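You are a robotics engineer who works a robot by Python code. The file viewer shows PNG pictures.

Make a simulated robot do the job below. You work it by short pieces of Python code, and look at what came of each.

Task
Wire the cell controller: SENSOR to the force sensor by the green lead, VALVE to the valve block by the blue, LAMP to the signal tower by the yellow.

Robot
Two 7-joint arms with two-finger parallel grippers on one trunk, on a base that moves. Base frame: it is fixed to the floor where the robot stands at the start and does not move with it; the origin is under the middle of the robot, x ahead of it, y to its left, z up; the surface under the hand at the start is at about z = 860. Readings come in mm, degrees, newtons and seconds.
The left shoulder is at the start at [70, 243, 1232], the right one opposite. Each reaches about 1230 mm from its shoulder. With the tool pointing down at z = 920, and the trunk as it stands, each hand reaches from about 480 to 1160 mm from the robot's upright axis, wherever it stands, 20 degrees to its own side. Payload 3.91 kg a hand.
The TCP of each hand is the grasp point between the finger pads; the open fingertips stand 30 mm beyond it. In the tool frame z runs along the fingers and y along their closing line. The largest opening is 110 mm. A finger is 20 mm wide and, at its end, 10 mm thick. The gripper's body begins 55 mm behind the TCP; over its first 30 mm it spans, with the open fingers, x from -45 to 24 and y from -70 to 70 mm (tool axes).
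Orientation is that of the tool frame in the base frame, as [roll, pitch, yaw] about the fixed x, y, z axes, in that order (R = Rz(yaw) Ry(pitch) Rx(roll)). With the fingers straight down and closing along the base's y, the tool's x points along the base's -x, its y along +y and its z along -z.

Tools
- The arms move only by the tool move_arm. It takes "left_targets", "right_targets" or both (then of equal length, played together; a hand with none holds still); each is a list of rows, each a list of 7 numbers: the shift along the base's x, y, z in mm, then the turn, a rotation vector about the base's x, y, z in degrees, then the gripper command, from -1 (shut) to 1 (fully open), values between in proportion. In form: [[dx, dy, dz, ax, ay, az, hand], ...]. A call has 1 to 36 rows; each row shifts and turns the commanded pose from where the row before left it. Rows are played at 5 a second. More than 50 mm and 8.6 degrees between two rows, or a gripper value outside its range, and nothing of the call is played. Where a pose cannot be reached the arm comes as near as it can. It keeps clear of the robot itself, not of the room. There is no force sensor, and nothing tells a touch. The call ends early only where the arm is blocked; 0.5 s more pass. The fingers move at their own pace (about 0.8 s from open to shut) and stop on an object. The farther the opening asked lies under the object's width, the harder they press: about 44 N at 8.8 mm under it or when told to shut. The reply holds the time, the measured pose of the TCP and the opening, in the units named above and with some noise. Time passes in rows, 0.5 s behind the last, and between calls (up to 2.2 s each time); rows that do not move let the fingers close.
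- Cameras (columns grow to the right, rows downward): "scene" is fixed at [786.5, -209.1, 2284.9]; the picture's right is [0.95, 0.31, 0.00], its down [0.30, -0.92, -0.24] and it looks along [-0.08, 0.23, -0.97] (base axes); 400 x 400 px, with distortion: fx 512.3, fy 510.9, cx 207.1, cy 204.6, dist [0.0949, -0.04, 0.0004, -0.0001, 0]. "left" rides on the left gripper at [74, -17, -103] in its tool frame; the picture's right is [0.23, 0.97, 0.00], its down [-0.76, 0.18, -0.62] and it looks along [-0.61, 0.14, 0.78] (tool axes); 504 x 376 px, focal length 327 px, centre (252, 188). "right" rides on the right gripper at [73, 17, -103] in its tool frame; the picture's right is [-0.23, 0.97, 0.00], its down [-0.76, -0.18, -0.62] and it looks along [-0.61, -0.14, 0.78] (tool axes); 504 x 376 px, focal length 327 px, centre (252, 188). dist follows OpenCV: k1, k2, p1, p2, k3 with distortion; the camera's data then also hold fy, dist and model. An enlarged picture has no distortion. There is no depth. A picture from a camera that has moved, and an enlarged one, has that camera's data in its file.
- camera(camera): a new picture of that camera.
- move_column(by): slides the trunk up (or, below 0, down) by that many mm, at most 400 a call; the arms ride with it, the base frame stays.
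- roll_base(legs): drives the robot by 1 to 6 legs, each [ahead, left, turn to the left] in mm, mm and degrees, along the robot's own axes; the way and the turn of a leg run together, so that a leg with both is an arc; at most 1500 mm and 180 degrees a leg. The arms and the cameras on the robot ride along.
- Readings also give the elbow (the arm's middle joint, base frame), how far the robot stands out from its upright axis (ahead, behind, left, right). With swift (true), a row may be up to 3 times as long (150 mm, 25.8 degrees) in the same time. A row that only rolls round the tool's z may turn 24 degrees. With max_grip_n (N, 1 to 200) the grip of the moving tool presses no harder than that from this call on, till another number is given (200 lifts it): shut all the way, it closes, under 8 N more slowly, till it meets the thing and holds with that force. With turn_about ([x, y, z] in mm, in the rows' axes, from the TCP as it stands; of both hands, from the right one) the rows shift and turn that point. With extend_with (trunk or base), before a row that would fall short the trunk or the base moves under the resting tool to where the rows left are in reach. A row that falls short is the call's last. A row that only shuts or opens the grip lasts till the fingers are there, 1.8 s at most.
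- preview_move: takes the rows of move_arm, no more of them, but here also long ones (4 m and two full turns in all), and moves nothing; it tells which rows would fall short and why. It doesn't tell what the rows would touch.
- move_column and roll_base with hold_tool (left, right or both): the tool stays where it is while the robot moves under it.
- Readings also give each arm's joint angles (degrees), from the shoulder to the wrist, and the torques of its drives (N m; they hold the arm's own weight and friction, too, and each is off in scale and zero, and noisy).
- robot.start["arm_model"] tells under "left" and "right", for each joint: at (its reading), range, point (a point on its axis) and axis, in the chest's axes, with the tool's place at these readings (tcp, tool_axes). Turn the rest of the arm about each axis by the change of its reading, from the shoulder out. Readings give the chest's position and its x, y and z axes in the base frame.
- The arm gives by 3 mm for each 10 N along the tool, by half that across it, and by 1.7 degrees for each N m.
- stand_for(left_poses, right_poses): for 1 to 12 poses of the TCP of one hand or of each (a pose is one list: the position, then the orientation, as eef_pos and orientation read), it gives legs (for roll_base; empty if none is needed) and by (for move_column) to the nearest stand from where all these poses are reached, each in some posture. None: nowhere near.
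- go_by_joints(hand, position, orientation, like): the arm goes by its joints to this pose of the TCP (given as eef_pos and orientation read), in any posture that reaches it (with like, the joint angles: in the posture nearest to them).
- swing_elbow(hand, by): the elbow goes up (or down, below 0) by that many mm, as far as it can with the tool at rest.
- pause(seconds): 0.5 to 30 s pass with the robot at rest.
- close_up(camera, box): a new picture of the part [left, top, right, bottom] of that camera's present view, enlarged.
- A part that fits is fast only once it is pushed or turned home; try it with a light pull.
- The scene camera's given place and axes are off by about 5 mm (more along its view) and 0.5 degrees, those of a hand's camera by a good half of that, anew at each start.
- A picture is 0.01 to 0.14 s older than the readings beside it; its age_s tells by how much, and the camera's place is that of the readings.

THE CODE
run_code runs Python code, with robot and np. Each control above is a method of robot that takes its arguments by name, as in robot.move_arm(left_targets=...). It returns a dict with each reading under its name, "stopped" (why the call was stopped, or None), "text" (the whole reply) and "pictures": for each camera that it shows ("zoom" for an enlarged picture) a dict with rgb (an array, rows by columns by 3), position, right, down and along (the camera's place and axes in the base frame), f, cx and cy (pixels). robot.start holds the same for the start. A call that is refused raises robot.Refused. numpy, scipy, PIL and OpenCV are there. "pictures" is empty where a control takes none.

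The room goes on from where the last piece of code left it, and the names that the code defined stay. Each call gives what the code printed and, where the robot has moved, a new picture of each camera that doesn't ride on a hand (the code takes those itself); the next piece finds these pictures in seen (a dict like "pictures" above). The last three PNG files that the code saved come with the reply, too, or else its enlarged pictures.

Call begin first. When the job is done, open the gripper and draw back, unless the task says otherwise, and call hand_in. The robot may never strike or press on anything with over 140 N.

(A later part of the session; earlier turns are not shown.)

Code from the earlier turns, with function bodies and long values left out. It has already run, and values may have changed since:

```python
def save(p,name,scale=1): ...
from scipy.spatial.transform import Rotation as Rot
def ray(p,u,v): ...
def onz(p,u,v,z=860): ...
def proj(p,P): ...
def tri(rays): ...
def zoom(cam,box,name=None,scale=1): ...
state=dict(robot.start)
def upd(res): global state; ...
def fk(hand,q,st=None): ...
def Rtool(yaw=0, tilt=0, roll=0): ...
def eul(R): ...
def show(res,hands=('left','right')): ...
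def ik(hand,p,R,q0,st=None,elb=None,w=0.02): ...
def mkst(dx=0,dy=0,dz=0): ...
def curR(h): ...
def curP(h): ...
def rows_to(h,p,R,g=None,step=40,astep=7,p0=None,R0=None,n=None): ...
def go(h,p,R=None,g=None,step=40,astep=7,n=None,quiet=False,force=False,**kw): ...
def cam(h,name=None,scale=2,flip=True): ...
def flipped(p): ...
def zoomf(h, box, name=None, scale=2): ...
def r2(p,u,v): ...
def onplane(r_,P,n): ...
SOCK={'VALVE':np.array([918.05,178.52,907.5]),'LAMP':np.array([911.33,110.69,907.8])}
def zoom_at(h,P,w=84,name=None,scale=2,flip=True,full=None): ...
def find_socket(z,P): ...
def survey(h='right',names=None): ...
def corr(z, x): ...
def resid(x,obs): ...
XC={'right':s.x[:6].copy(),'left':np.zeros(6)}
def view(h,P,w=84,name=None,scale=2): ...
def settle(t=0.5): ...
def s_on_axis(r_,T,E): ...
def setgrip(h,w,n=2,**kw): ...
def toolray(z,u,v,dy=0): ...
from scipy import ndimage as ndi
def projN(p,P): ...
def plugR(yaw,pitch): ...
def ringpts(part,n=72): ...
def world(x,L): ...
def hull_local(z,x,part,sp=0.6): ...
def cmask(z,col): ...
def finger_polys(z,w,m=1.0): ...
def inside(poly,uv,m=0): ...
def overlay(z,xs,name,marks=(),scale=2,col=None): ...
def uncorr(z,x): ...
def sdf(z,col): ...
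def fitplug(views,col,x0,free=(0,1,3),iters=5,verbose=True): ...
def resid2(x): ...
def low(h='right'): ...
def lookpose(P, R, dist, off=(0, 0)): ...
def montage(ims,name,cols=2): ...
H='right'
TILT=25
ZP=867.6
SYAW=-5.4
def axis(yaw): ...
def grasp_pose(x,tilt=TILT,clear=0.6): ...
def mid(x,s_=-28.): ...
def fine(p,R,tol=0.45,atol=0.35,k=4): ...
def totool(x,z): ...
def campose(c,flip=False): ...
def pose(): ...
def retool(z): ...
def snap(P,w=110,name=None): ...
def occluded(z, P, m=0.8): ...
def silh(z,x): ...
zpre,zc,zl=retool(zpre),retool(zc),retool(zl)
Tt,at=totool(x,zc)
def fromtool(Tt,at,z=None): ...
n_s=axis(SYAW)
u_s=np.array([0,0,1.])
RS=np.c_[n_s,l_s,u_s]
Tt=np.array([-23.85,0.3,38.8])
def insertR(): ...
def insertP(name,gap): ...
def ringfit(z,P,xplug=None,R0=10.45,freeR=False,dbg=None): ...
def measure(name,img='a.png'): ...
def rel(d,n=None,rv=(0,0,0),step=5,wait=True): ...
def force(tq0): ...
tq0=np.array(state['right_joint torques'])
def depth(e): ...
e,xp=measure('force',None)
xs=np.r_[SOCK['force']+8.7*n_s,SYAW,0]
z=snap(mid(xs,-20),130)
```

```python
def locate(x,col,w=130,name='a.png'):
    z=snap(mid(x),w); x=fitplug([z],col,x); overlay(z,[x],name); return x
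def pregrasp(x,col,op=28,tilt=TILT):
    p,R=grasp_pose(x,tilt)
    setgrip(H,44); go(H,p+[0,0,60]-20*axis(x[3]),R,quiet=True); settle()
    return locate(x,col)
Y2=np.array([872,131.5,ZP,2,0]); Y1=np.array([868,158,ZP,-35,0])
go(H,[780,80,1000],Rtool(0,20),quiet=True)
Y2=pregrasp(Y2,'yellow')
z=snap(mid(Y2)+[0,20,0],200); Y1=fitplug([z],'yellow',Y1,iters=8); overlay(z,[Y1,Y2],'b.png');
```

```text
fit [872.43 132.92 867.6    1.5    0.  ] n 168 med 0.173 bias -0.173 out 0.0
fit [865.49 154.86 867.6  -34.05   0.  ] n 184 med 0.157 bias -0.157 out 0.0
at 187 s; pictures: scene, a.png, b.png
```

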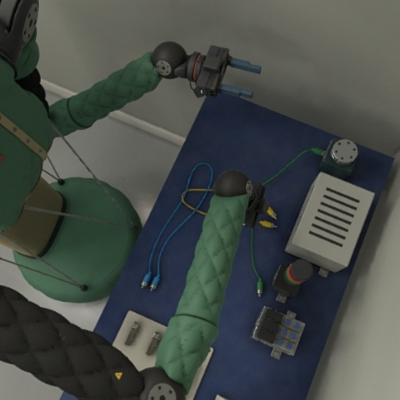

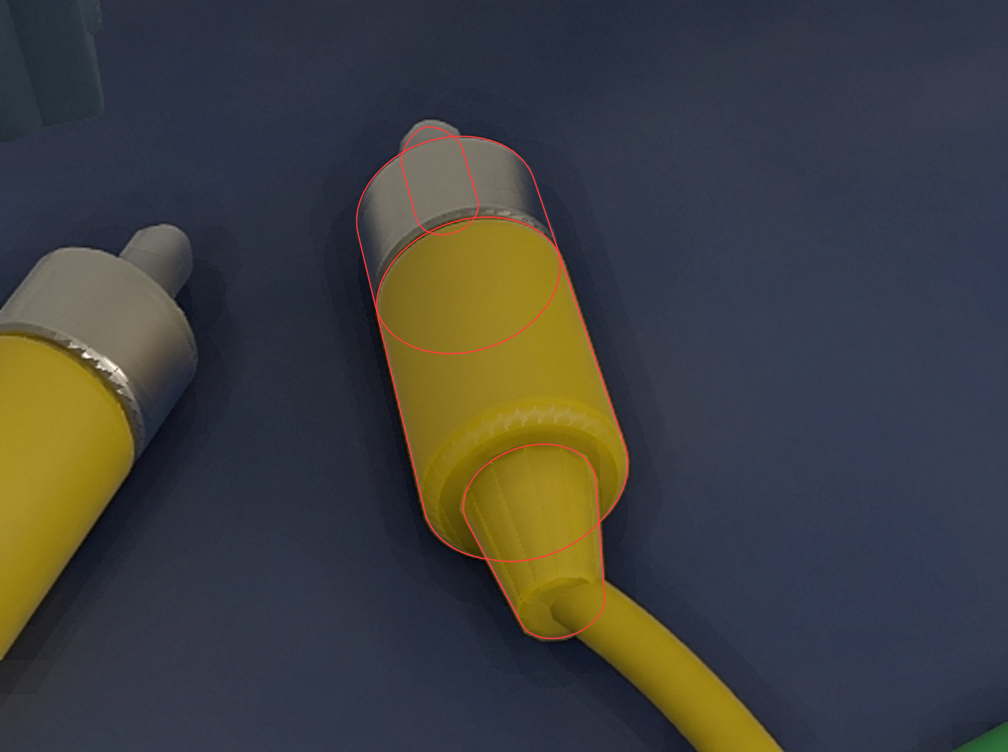

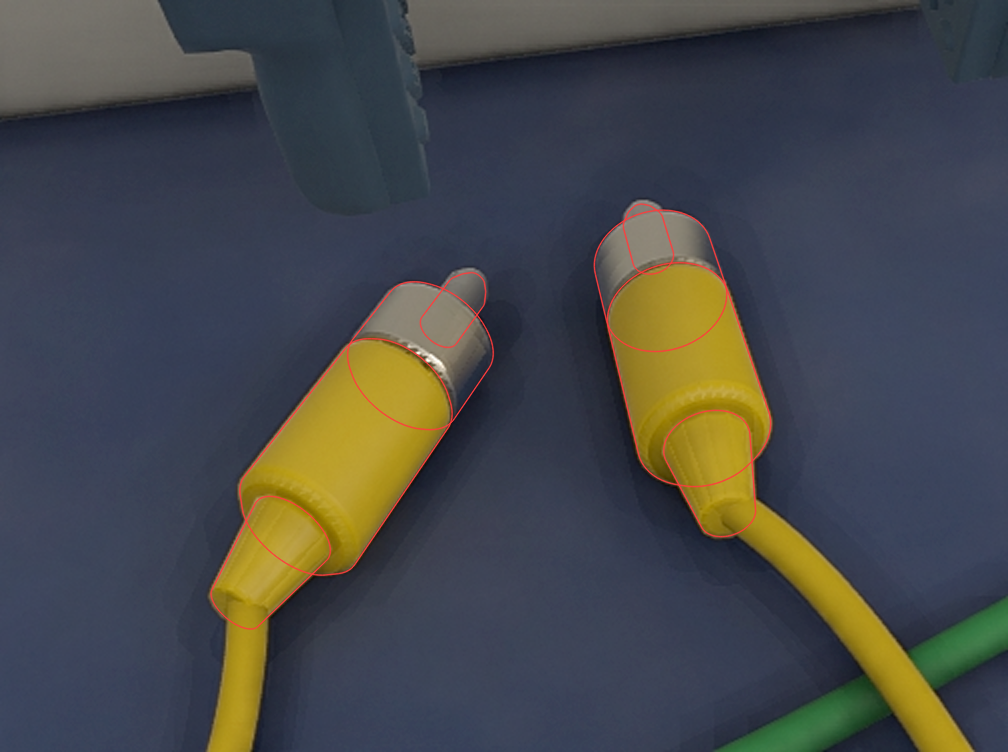

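```python
def pick(x,col,op=26,lat=0,tilt=TILT,img='a.png'):
    global Tt,at,zc
    setgrip(H,op); p,R=grasp_pose(x,tilt); 
    go(H,p+[0,0,18]+lat*R[:,1],R,step=20,quiet=True); settle()
    z=snap(mid(x),120); x1=fitplug([z],col,x); xm=(np.array(x)+x1)/2; p,R=grasp_pose(xm,tilt)
    pc,Rc=z['tcp'],z['R']; pm=(pc+curP(H))/2
    rel(p+lat*R[:,1]-pm,rv=np.degrees(Rot.from_matrix(R@Rc.T).as_rotvec()),step=7)
    zp=snap(mid(xm),110); x2=fitplug([zp],col,xm); print('pre',totool(x2,zp),zp['tcp'],curP(H))
    print('width',setgrip(H,0)); settle()
    zc=snap(mid(xm),110); x3=x2.copy(); x3[3]=np.degrees(np.arctan2(-zc['R'][0,1],zc['R'][1,1]))
    x3=fitplug([zc],col,x3,free=(0,1)); Tt,at=totool(x3,zc); print('in hand',Tt,at,zc['tcp'],curP(H))
    overlay(zc,[x3],img); return x3
def place(x,op=30,tilt=TILT):
    R=Rtool(x[3],tilt); p=np.array(x[:3])-R@Tt
    go(H,p+[0,0,25],R,step=20,quiet=True); go(H,p+[0,0,1.0],R,step=8,quiet=True)
    setgrip(H,op); rel([0,0,50],step=17)
x3=pick(Y2,'yellow',op=22,lat=-1.5)
assert 11<state['right_width']<15.5
rel([0,0,45],step=15)
Y2=np.array([778,48,ZP,-35,0]); place(Y2)
go(H,[720,-130,1050],Rtool(-20,10),quiet=True)
zoom_at('scene',[770,100,870],170,'b.png');
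```

```text
fit [873.02 133.67 867.6    1.48   0.  ] n 165 med 0.159 bias -0.159 out 0.1
fit [871.88 134.2  867.6    1.74   0.  ] n 126 med 0.082 bias -0.049 out 0.13
pre (array([-23.81,   1.75,  38.54]), array([-0.91,  0.  ,  0.42])) [834.16 131.36 892.58] [833.8 129.1 891.3]
width 13.2
fit [871.86 132.49 867.6    1.52   0.  ] n 43 med 0.082 bias -0.062 out 0.0
in hand [-23.15   0.32  38.76] [-0.91  0.    0.42] [834.59 131.11 893.05] [834.2 128.9 891.7]
at 201 s; pictures: scene, a.png, b.png
```

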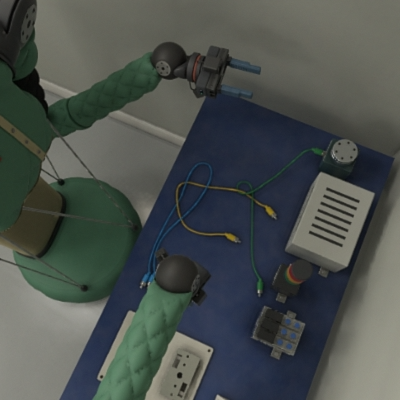

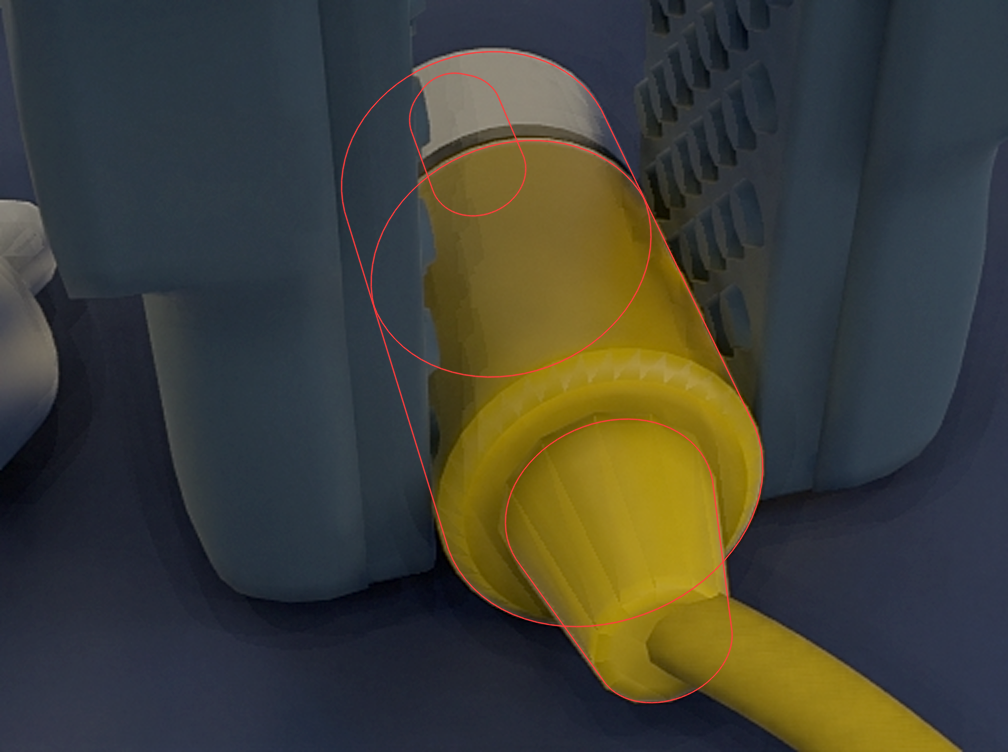

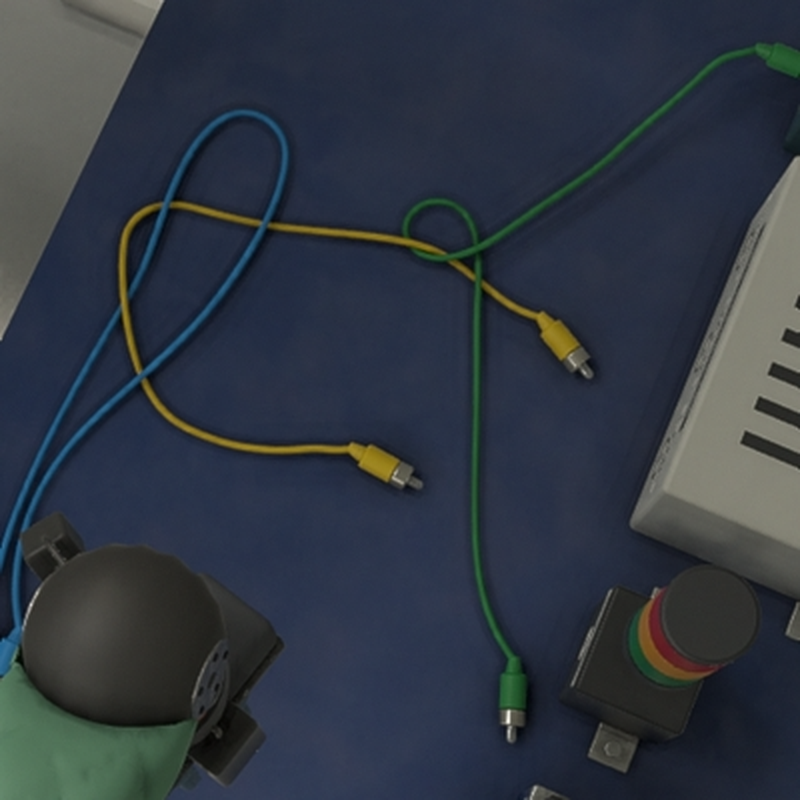

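```python
go(H,[820,-10,1000],Rtool(-60,15),quiet=True)
sa=zoom_at('scene',[640,20,870],170,'a.png'); settle(3); sb=zoom_at('scene',[640,20,870],170,'b.png')
print(np.abs(sa['rgb'].astype(int)-sb['rgb'].astype(int)).max())
```

```text
93
at 206 s; pictures: scene, a.png, b.png
```

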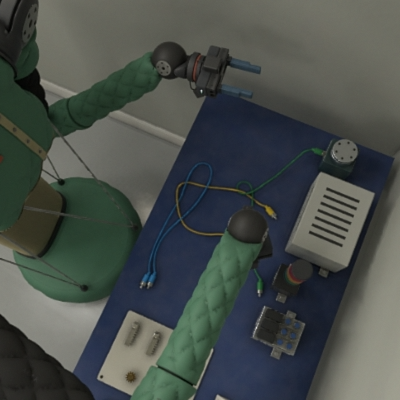

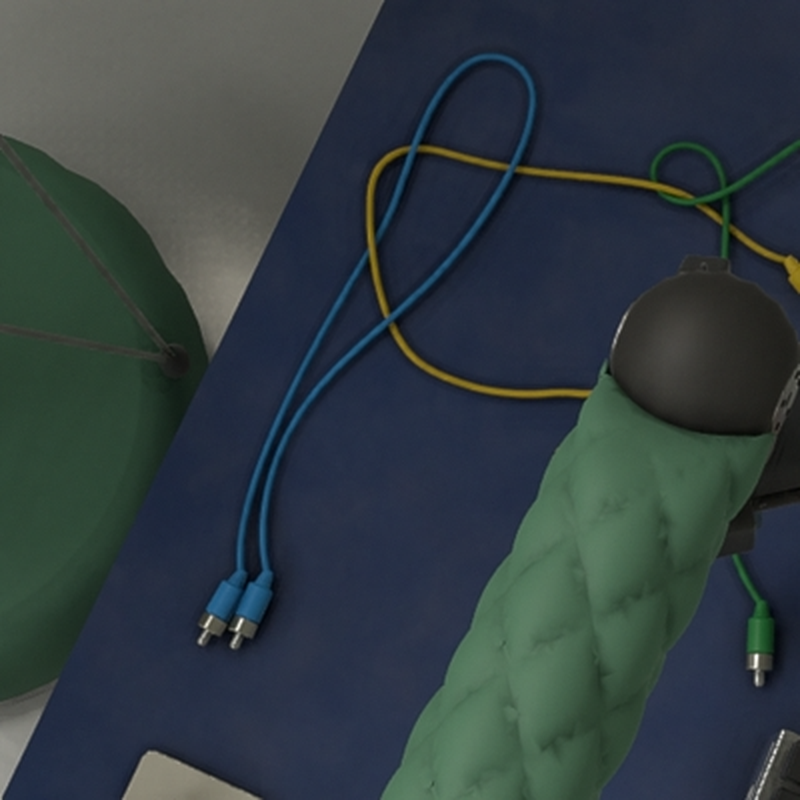

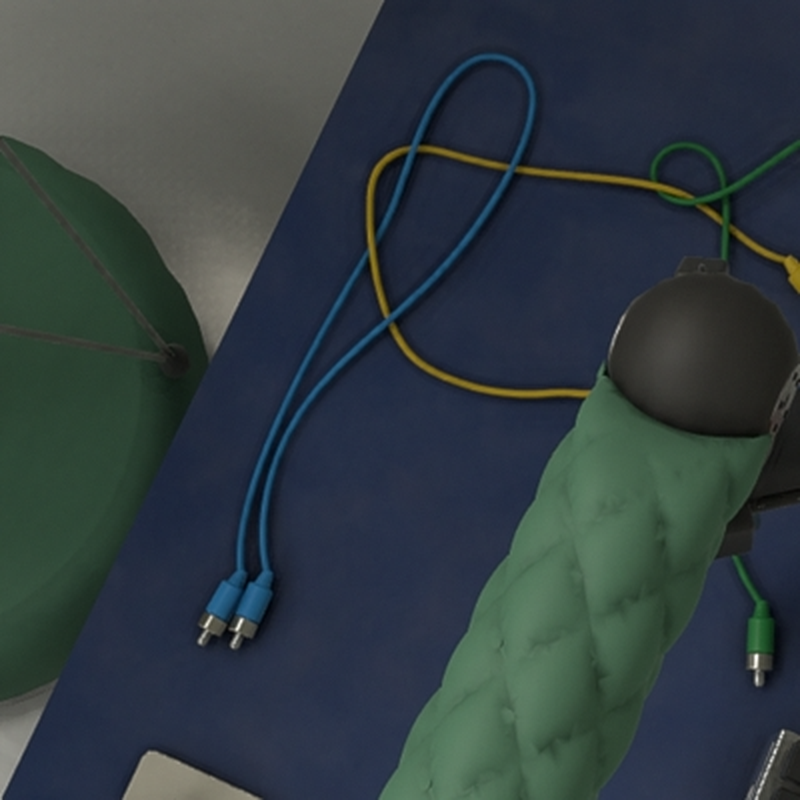

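```python
setgrip(H,44)
go(H,[835,30,950],Rtool(-68,25),quiet=True); settle()
z=snap([855,-10,862],260)
GB=fitplug([z],'green',[888,-77,ZP,-67,0],iters=8)
def cablepts(z,col,zc_=862.3,region=None):
    m=cmask(z,col); dt=ndi.distance_transform_edt(m); sk=(dt>=ndi.maximum_filter(dt,3)-0.3)&(dt>1.5)
    v,u=np.nonzero(sk); return np.array([onz(z,a,b,zc_) for a,b in zip(u,v)])
cp=cablepts(z,'green')
for y in (-20,-10,0,10,20,30,40):
    k=cp[np.abs(cp[:,1]-y)<1.5]; print(y,k.mean(0) if len(k) else None)
overlay(z,[GB],'a.png');
```

```text
fit [883.66 -68.53 867.6  -76.45   0.  ] n 159 med 0.109 bias -0.007 out 0.02
-20 [865.12 -20.01 862.3 ]
-10 [856.47 -10.   862.3 ]
0 [849.4   -0.09 862.3 ]
10 [843.24  10.04 862.3 ]
20 [838.12  19.99 862.3 ]
30 [833.61  30.18 862.3 ]
40 [829.84  39.96 862.3 ]
at 209 s; pictures: scene, a.png
```

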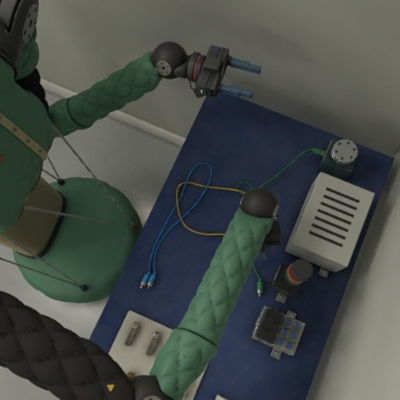

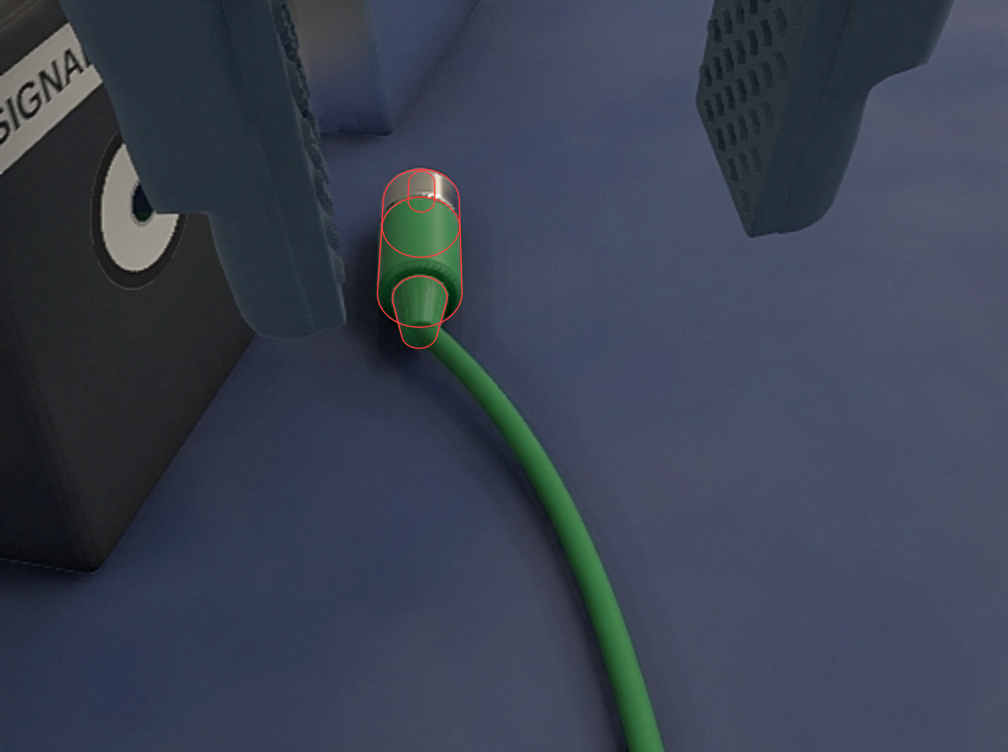

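```python
def pinch(P,yaw,op=20,tilt=TILT,close=2.0):
    t=np.radians(tilt); R=Rtool(yaw,tilt); off=-10*np.cos(t)+30*np.sin(t)
    p=np.array([P[0],P[1],0.])-(off+3)*axis(yaw); p[2]=859.8+0.2+10*np.sin(t)+30*np.cos(t)
    setgrip(H,op); go(H,p+[0,0,20],R,step=20,quiet=True); settle(); pc,Rc=pose(); rel(p-(pc+curP(H))/2,step=7)
    print('at',pose()[0],curP(H))
    if close is not None: print('width',setgrip(H,close))
pinch([843,10],-59)
z=snap([843,10,865],130,'a.png')
rel([0,0,4]); rel([-48,8,0],rv=[0,0,12],step=6); rel([0,0,-3])
setgrip(H,22); rel([0,0,60],step=20)
save(flipped(cam(H)),'b.png',2)
```

```text
at [840.52  15.91 891.09] [839.8  15.7 892.2]
width 2.3
at 220 s; pictures: scene, a.png, b.png
```

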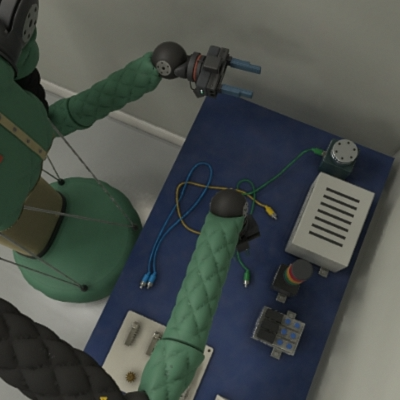

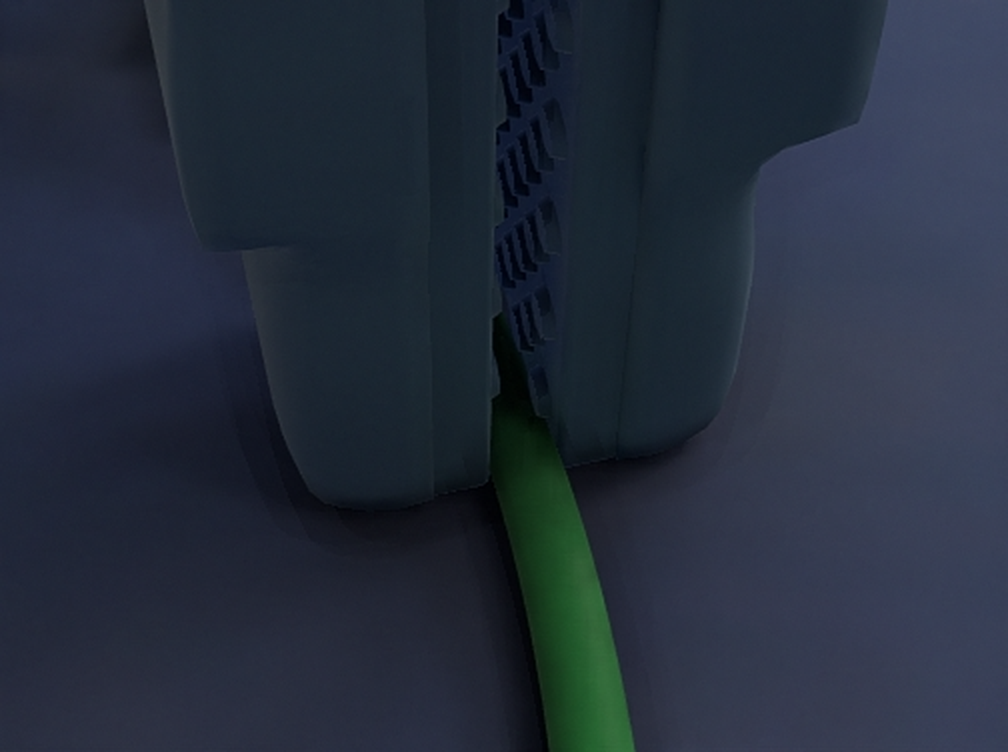

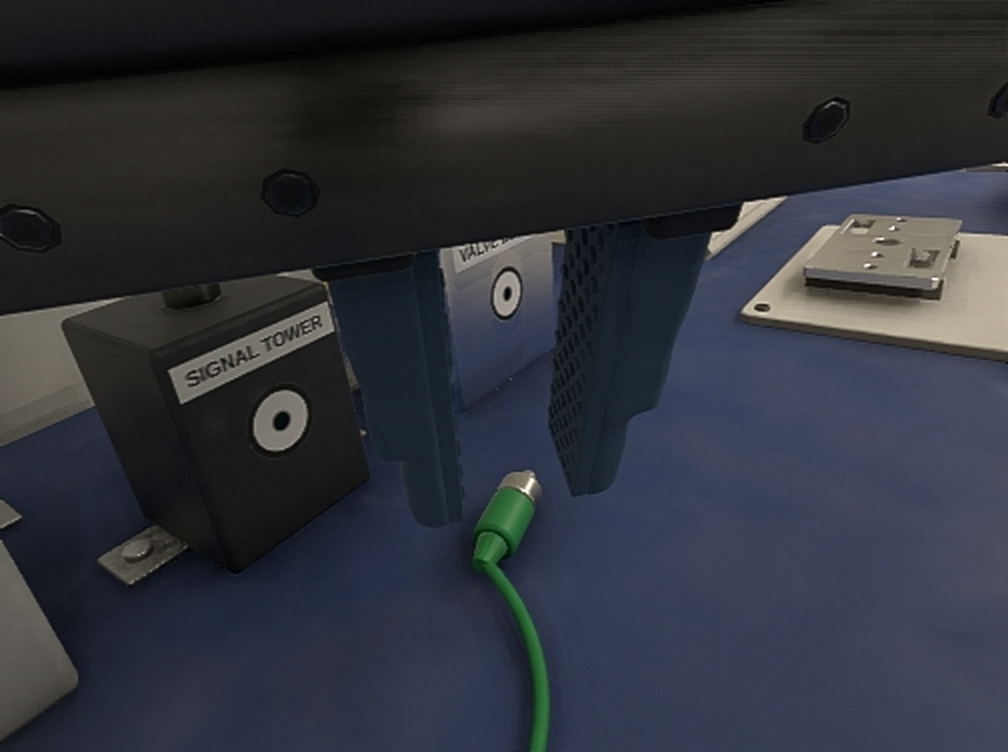

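```python
def guess(p,tip,end):
    T=onplane(r2(p,*tip),[0,0,ZP],u_s);E=onplane(r2(p,*end),[0,0,ZP],u_s); a=(T-E)/np.linalg.norm(T-E)
    return np.r_[E+48.7*a,np.degrees(np.arctan2(a[1],a[0])),0]
f=corr(flipped(cam(H)),XC[H]); GB=guess(f,(528,476),(482,563)); print(GB)
GB=locate(GB,'green'); GB=pregrasp(GB,'green')
def railcheck(x,tilt=TILT):
    p,R=grasp_pose(x,tilt); C=np.array([[a,b,c] for a in(-22,24) for b in(-62,62) for c in(-55,-100)]+[[-45,b,c] for b in(-35,35) for c in(-55,-100)])@R.T+p
    return ((SOCK['tower']-C)@n_s).min()
print('clearance to the faces',railcheck(GB)); assert railcheck(GB)>8
x3=pick(GB,'green',op=28,img='b.png')
assert 11<state['right_width']<15.5
rel([0,0,40],step=15)
z=snap(mid(fromtool(Tt,at)),110); overlay(z,[fromtool(Tt,at,z)],'c.png');
```

```text
[840.91 -56.46 867.6  -78.95   0.  ]
fit [840.9  -56.31 867.6  -79.58   0.  ] n 168 med 0.132 bias -0.132 out 0.05
fit [840.95 -54.57 867.6  -79.48   0.  ] n 174 med 0.128 bias -0.119 out 0.01
clearance to the faces 9.905271958795007
fit [840.7  -53.69 867.6  -79.54   0.  ] n 165 med 0.065 bias 0.032 out 0.01
fit [840.16 -55.51 867.6  -79.65   0.  ] n 160 med 0.076 bias -0.038 out 0.02
pre (array([-23.66,  -0.89,  38.78]), array([-0.91, -0.  ,  0.42])) [834.02 -18.23 892.85] [834.2 -18.5 891.6]
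width 13.7
fit [841.78 -56.19 867.6  -79.29   0.  ] n 31 med 0.077 bias -0.013 out 0.16
in hand [-24.55   0.41  39.3 ] [-0.91  0.    0.43] [834.2  -18.   892.73] [834.3 -18.8 891.7]
at 229 s; pictures: scene, a.png, b.png, c.png
```

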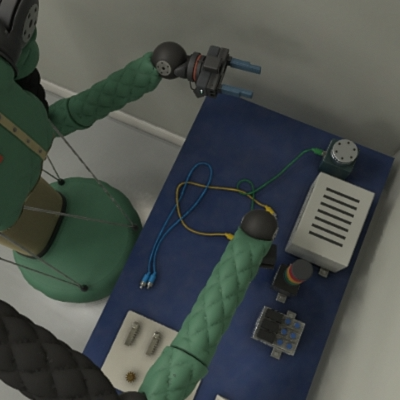

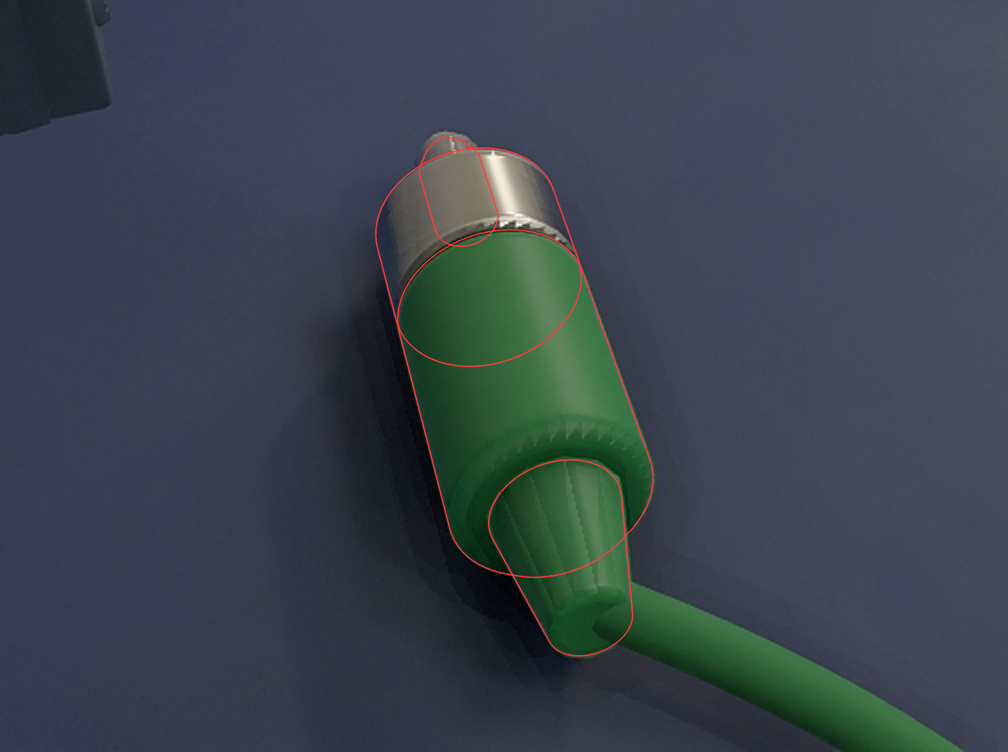

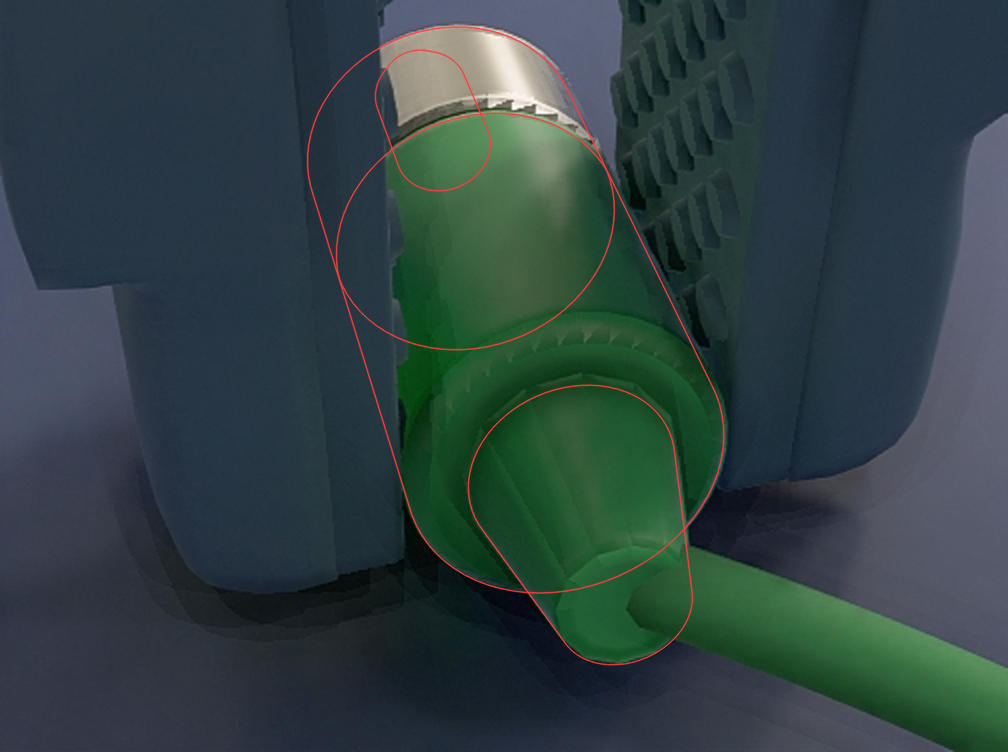

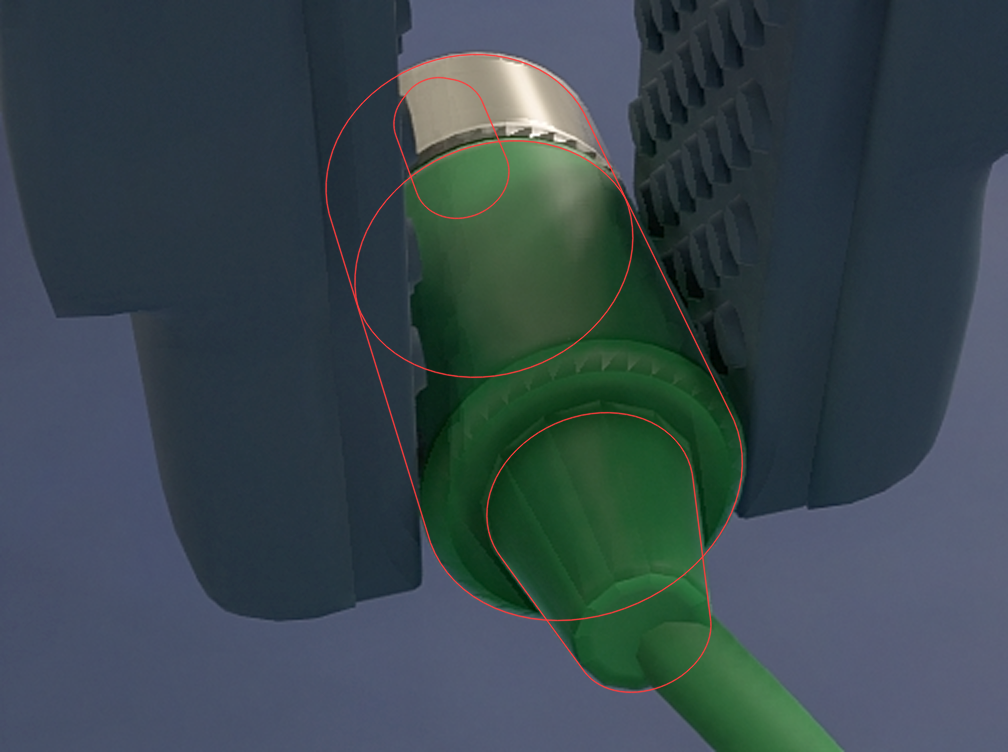

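```python
Tt=Tt+0.7*(np.array([73,19,-100])-Tt)/np.linalg.norm(np.array([73,19,-100])-Tt)
def align(name,gaps=(15,7,3)):
    e,xp=measure(name,None)
    for gap in gaps:
        rel(RS@np.array([e[0]-gap,0.8*e[1],0.7*(e[2]-0.3)])); e,xp=measure(name)
    return e
go(H,[790,40,985],Rtool(-55,25),step=20,quiet=True)
go(H,[720,160,990],Rtool(-30,25),step=20,quiet=True)
go(H,[720,280,960],Rtool(-10,25),step=20,quiet=True)
go(H,insertP('SENSOR',35),insertR(),step=15); settle()
e,xp=measure('SENSOR')
zoom_at('scene',[820,230,870],130,'b.png');
```

```text
NOT MOVED right hand would fall short: row 7 (row 7: the arm would meet the other arm; short by 15.0 mm and 2.0 degrees; the last pose is in reach with the trunk moved by 50.0 mm; with extend_with the robot looks for a place from which the rows are in reach)
Traceback (most recent call last):
  File "code49", line 10, in <module>
    go(H,[720,280,960],Rtool(-10,25),step=20,quiet=True)
    ~~^^^^^^^^^^^^^^^^^^^^^^^^^^^^^^^^^^^^^^^^^^^^^^^^^^
  File "code11", line 9, in go
    print('NOT MOVED',pv); raise RuntimeError(pv)
                           ^^^^^^^^^^^^^^^^^^^^^^
RuntimeError: right hand would fall short: row 7 (row 7: the arm would meet the other arm; short by 15.0 mm and 2.0 degrees; the last pose is in reach with the trunk moved by 50.0 mm; with extend_with the robot looks for a place from which the rows are in reach)
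at 233 s; pictures: scene
```

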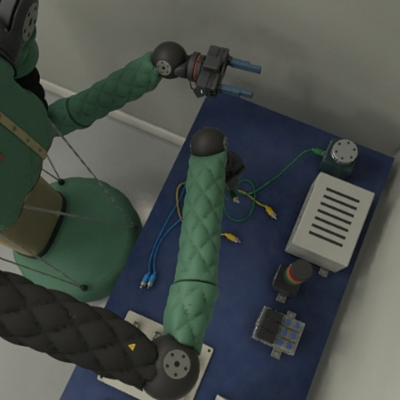

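```python
go(H,[770,240,975],Rtool(-15,25),step=20,quiet=True)
go(H,[815,335,950],Rtool(-8,25),step=15,quiet=True)
go(H,insertP('SENSOR',60)+[0,0,5],insertR(),step=15,quiet=True)
go(H,insertP('SENSOR',35),insertR(),step=15); settle()
e,xp=measure('SENSOR')
zoom_at('scene',[820,230,870],130,'b.png');
```

```text
NOT MOVED right hand would fall short: row 6, 7, 8 (row 6: the arm would meet the other arm; short by 11.0 mm and 1.0 degrees; another posture of the arm reaches the last pose; with extend_with the robot looks for a place from which the rows are in reach)
Traceback (most recent call last):
  File "code50", line 3, in <module>
    go(H,[815,335,950],Rtool(-8,25),step=15,quiet=True)
    ~~^^^^^^^^^^^^^^^^^^^^^^^^^^^^^^^^^^^^^^^^^^^^^^^^^
  File "code11", line 9, in go
    print('NOT MOVED',pv); raise RuntimeError(pv)
                           ^^^^^^^^^^^^^^^^^^^^^^
RuntimeError: right hand would fall short: row 6, 7, 8 (row 6: the arm would meet the other arm; short by 11.0 mm and 1.0 degrees; another posture of the arm reaches the last pose; with extend_with the robot looks for a place from which the rows are in reach)
at 235 s; pictures: scene
```

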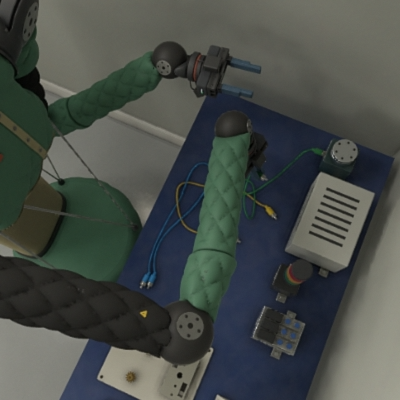

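```python
q=np.array(state['left_joint angles'],float); _,_,pts=fk('left',q); wr=pts[5]+np.array([11,-2,-7]); print(wr)
Rl=Rtool(-5,160); go('left',wr+[5,0,0]+Rl[:,2]*190,Rl); print(state['stands out'])
go(H,[815,335,950],Rtool(-8,25),step=15,quiet=True)
go(H,insertP('SENSOR',60)+[0,0,5],insertR(),step=15,quiet=True)
go(H,insertP('SENSOR',35),insertR(),step=15); settle()
e,xp=measure('SENSOR')
zoom_at('scene',[820,230,870],130,'b.png');
```

```text
[ 491.25  378.77 1151.77]
left [ 560.4  373.2 1331.1] [ 0.  19.8 -5.1] w 55.5 q [-23.3  30.9   8.4 142.6  42.6  46.  -20.6] elb [ 50.1 521.6 969.4]
[684.0, 270.0, 619.0, 315.0]
right [854.5 253.1 929.5] [179.9  25.2 174.8] w 13.7 q [  76.9    0.8 -107.9   86.  -128.9   74.9  -77.7] elb [ 725.3 -216.1 1276.2]
socket-tip (gap,left,up) [35.14  0.95  0.07] by readings [35.14  1.17 -1.15] n 23 ang 0.24557528484255187 0.10279990021118646
at 244 s; pictures: scene, a.png, b.png
```

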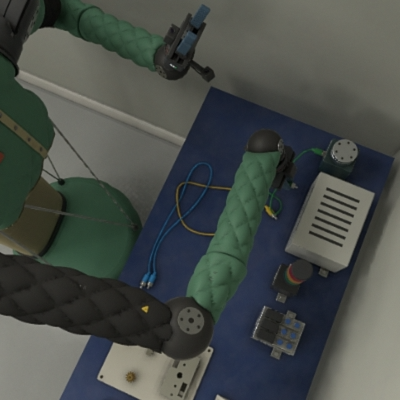

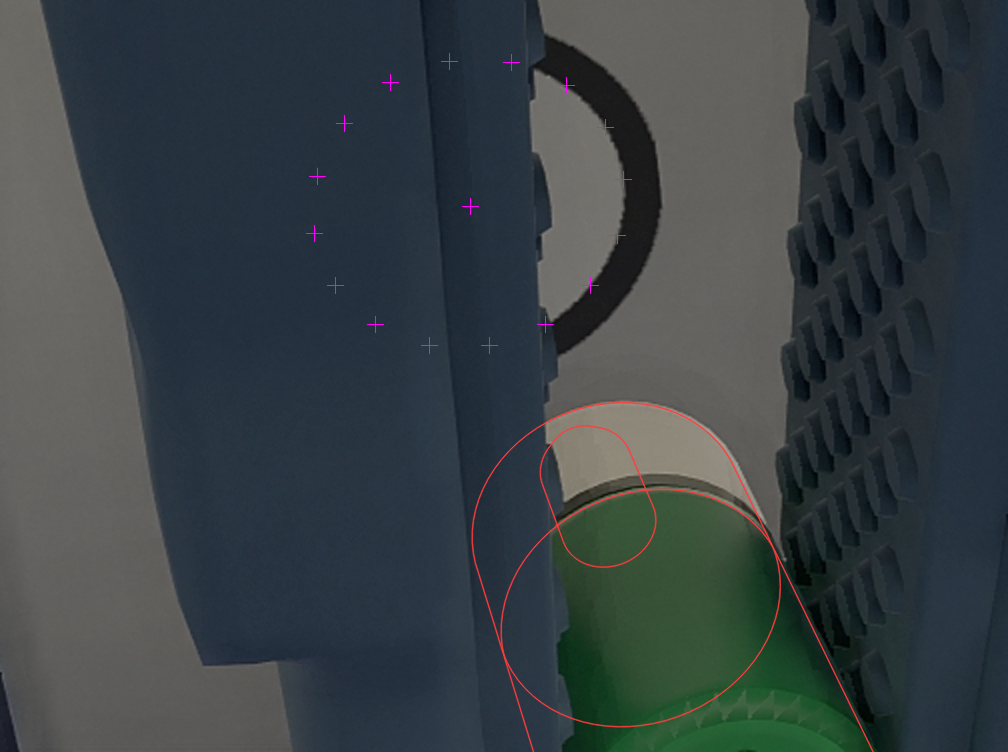

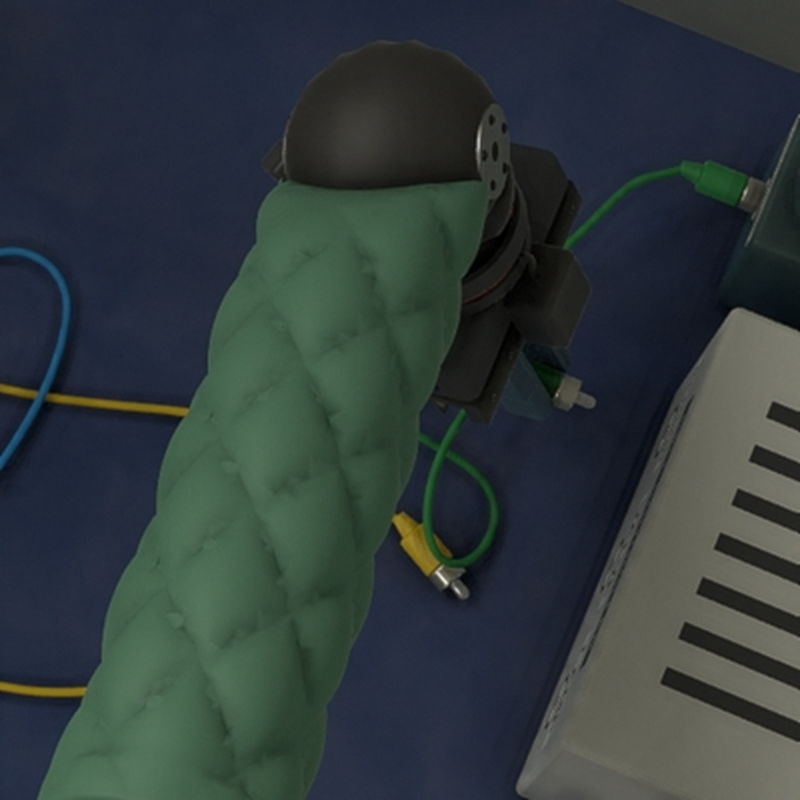

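```python
print(state['left_joint torques'],state['left_eef_pos'],state['left_elbow'])
zoom('scene',[0,0,130,130],'a.png',2)
res=robot.swing_elbow(hand='left',by=-60); show(res,['left']); print(res['stands out'],res['left_joint torques'])
zb=zoom('scene',[0,0,260,260],'b.png',2)
```

```text
[5.15, 16.68, 7.14, 11.02, -0.52, -0.48, 0.03] [560.5, 373.2, 1330.9] [51.2, 524.0, 970.1]
left [ 560.5  372.7 1331. ] [ 0.  19.8 -5.1] w 55.5 q [-20.6  17.6  13.4 142.6  26.   37.8  -2.7] elb [ 52.7 414.  916.4]
[748.0, 270.0, 497.0, 315.0] [5.37, 12.32, 3.42, 10.98, -0.54, -0.42, -0.03]
at 245 s; pictures: scene, a.png, b.png
```

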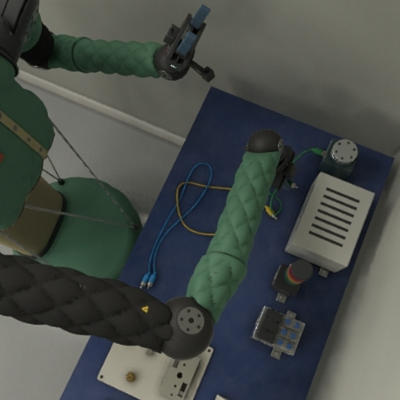

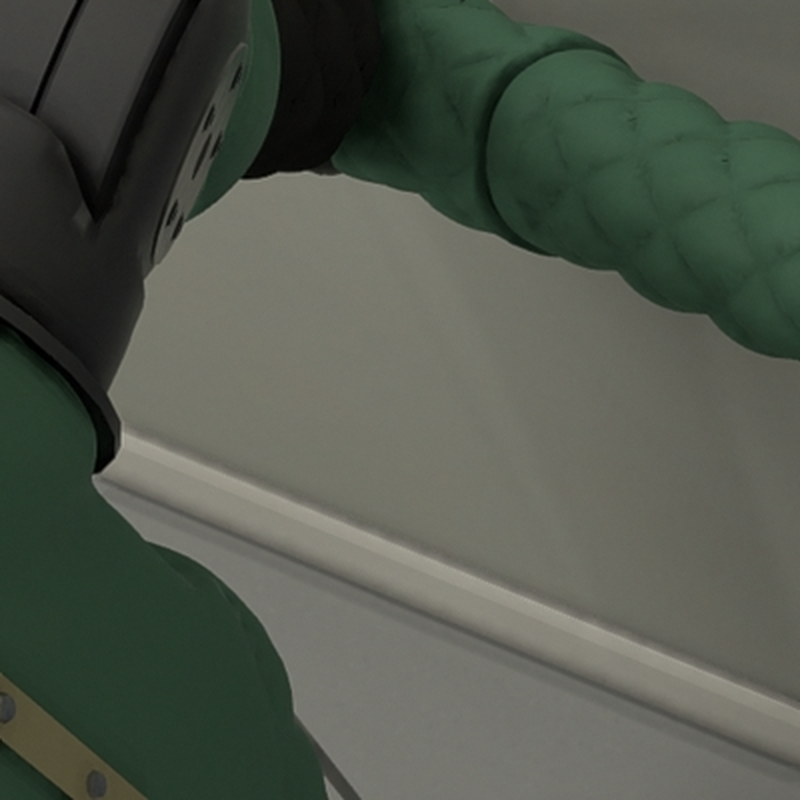

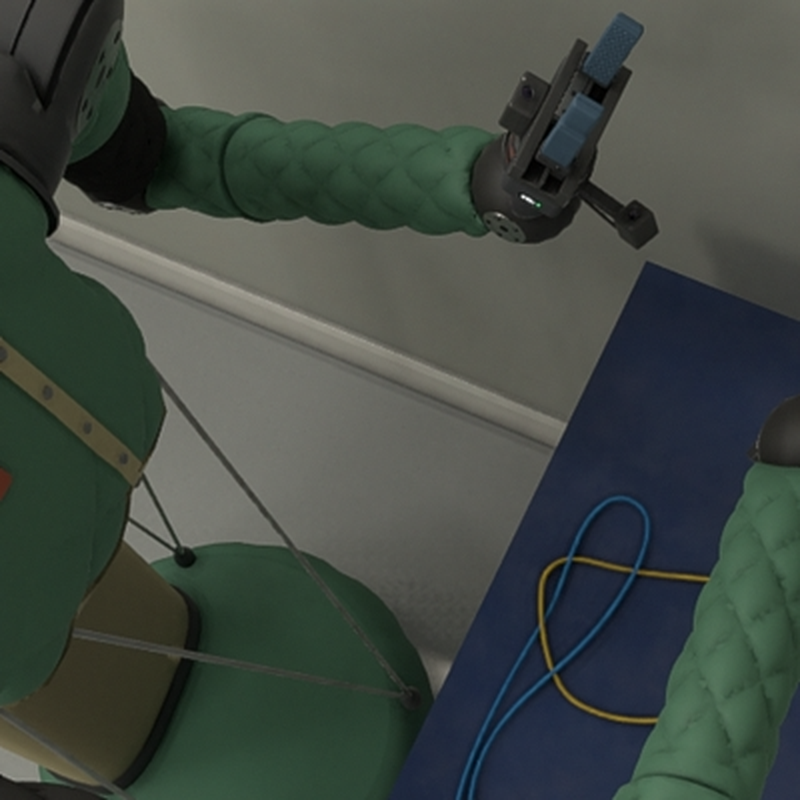

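```python
print('baseboard foot',onz(zb,(160-.5)/2,(283-.5)/2,0),onz(zb,(550-.5)/2,(452-.5)/2,0))
save(flipped(cam(H)),'a.png',2)
zoom_at('scene',[850,210,880],70,'b.png');
```

```text
baseboard foot [-273.93  632.35    0.  ] [397.71 558.25   0.  ]
at 245 s; pictures: a.png, b.png
```

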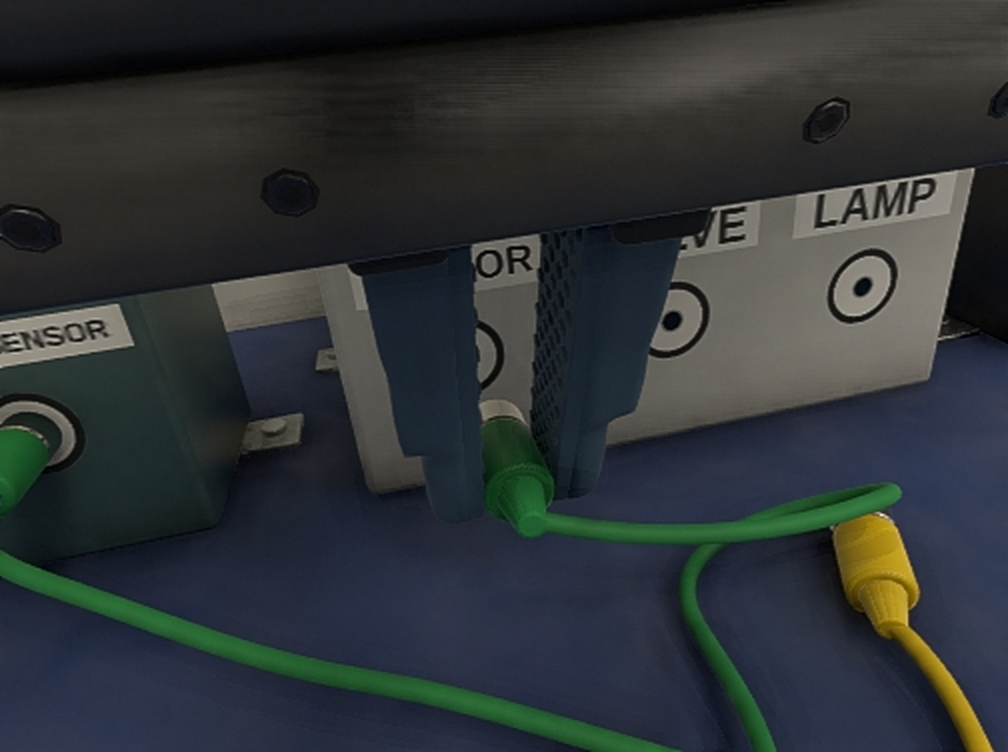

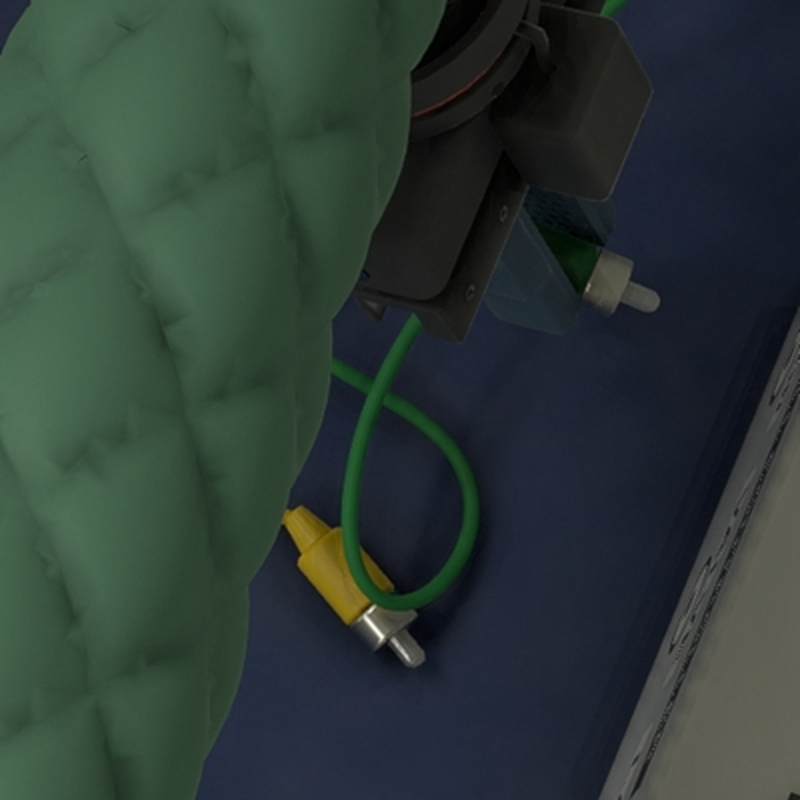

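```python
go(H,[800,300,955],insertR(),step=15,quiet=True)
go(H,[790,395,950],insertR(),step=12); print(state['stands out'])
go(H,[760,-60,1050] if False else curP(H),insertR(),quiet=True)
zoom_at('scene',[820,230,870],130,'a.png'); save(flipped(cam(H)),'b.png',2)
```

```text
right [790.7 393.  947.4] [-180.    25.1  174.3] w 13.7 q [  75.3  -13.2 -106.3   77.  -127.1   79.8  -74.7] elb [ 697.5  -84.1 1262.3]
[683.0, 270.0, 499.0, 318.0]
at 249 s; pictures: scene, a.png, b.png
```

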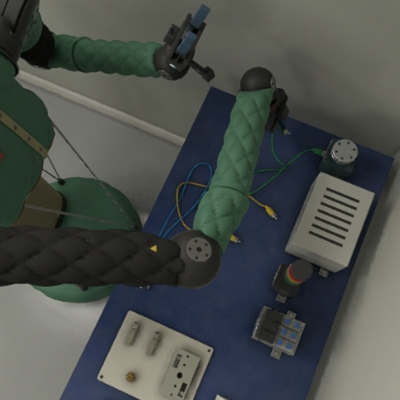

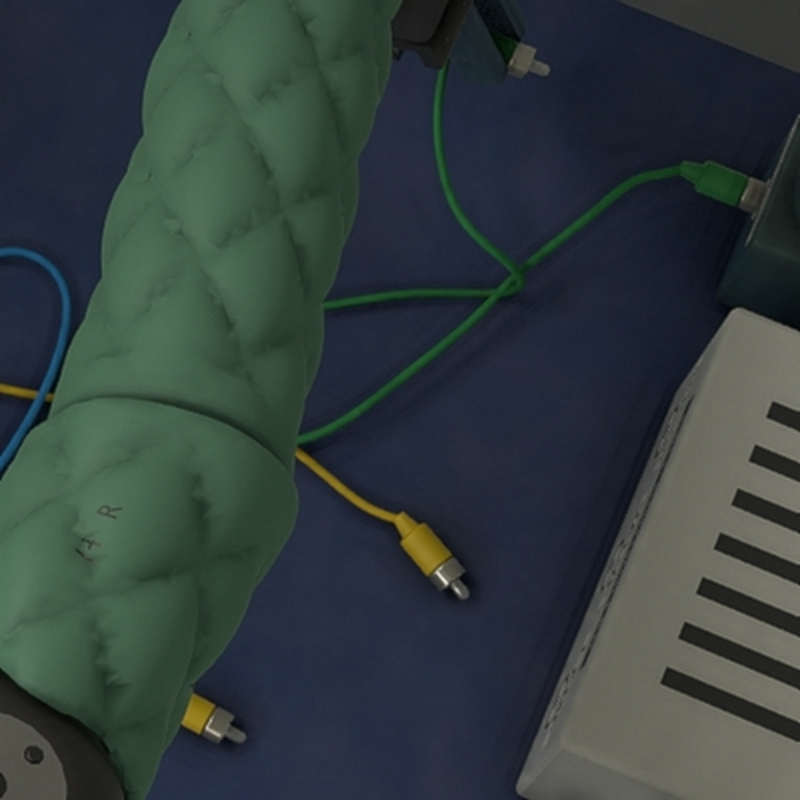

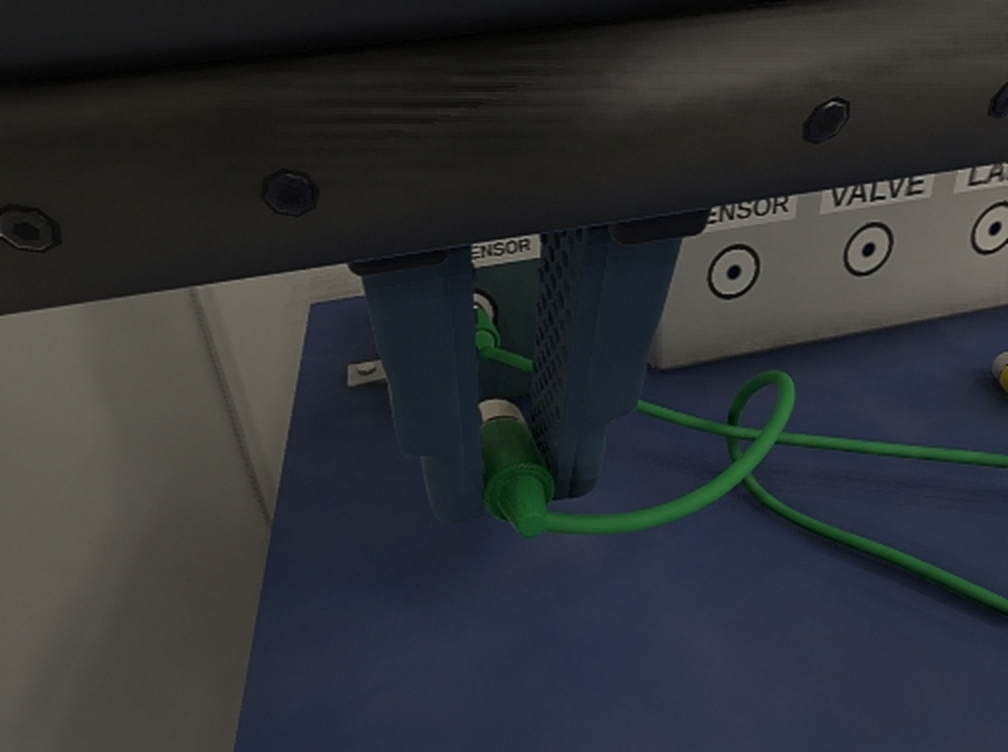

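```python
go(H,[790,320,945],insertR(),step=12,quiet=True)
go(H,[810,257,935],insertR(),step=12,quiet=True)
go(H,insertP('SENSOR',35),insertR(),step=12); settle()
e,xp=measure('SENSOR')
zoom_at('scene',[840,250,870],110,'b.png'); save(flipped(cam(H)),'c.png',2)
```

```text
right [855.7 253.4 929. ] [179.7  25.2 174.4] w 13.7 q [  77.2    0.6 -108.1   85.8 -128.6   74.7  -77.2] elb [ 722.  -212.7 1276. ]
socket-tip (gap,left,up) [34.09  0.38  0.64] by readings [34.09  0.36  0.86] n 26 ang -0.16526303291148992 0.03970718438251041
at 255 s; pictures: scene, a.png, b.png, c.png
```

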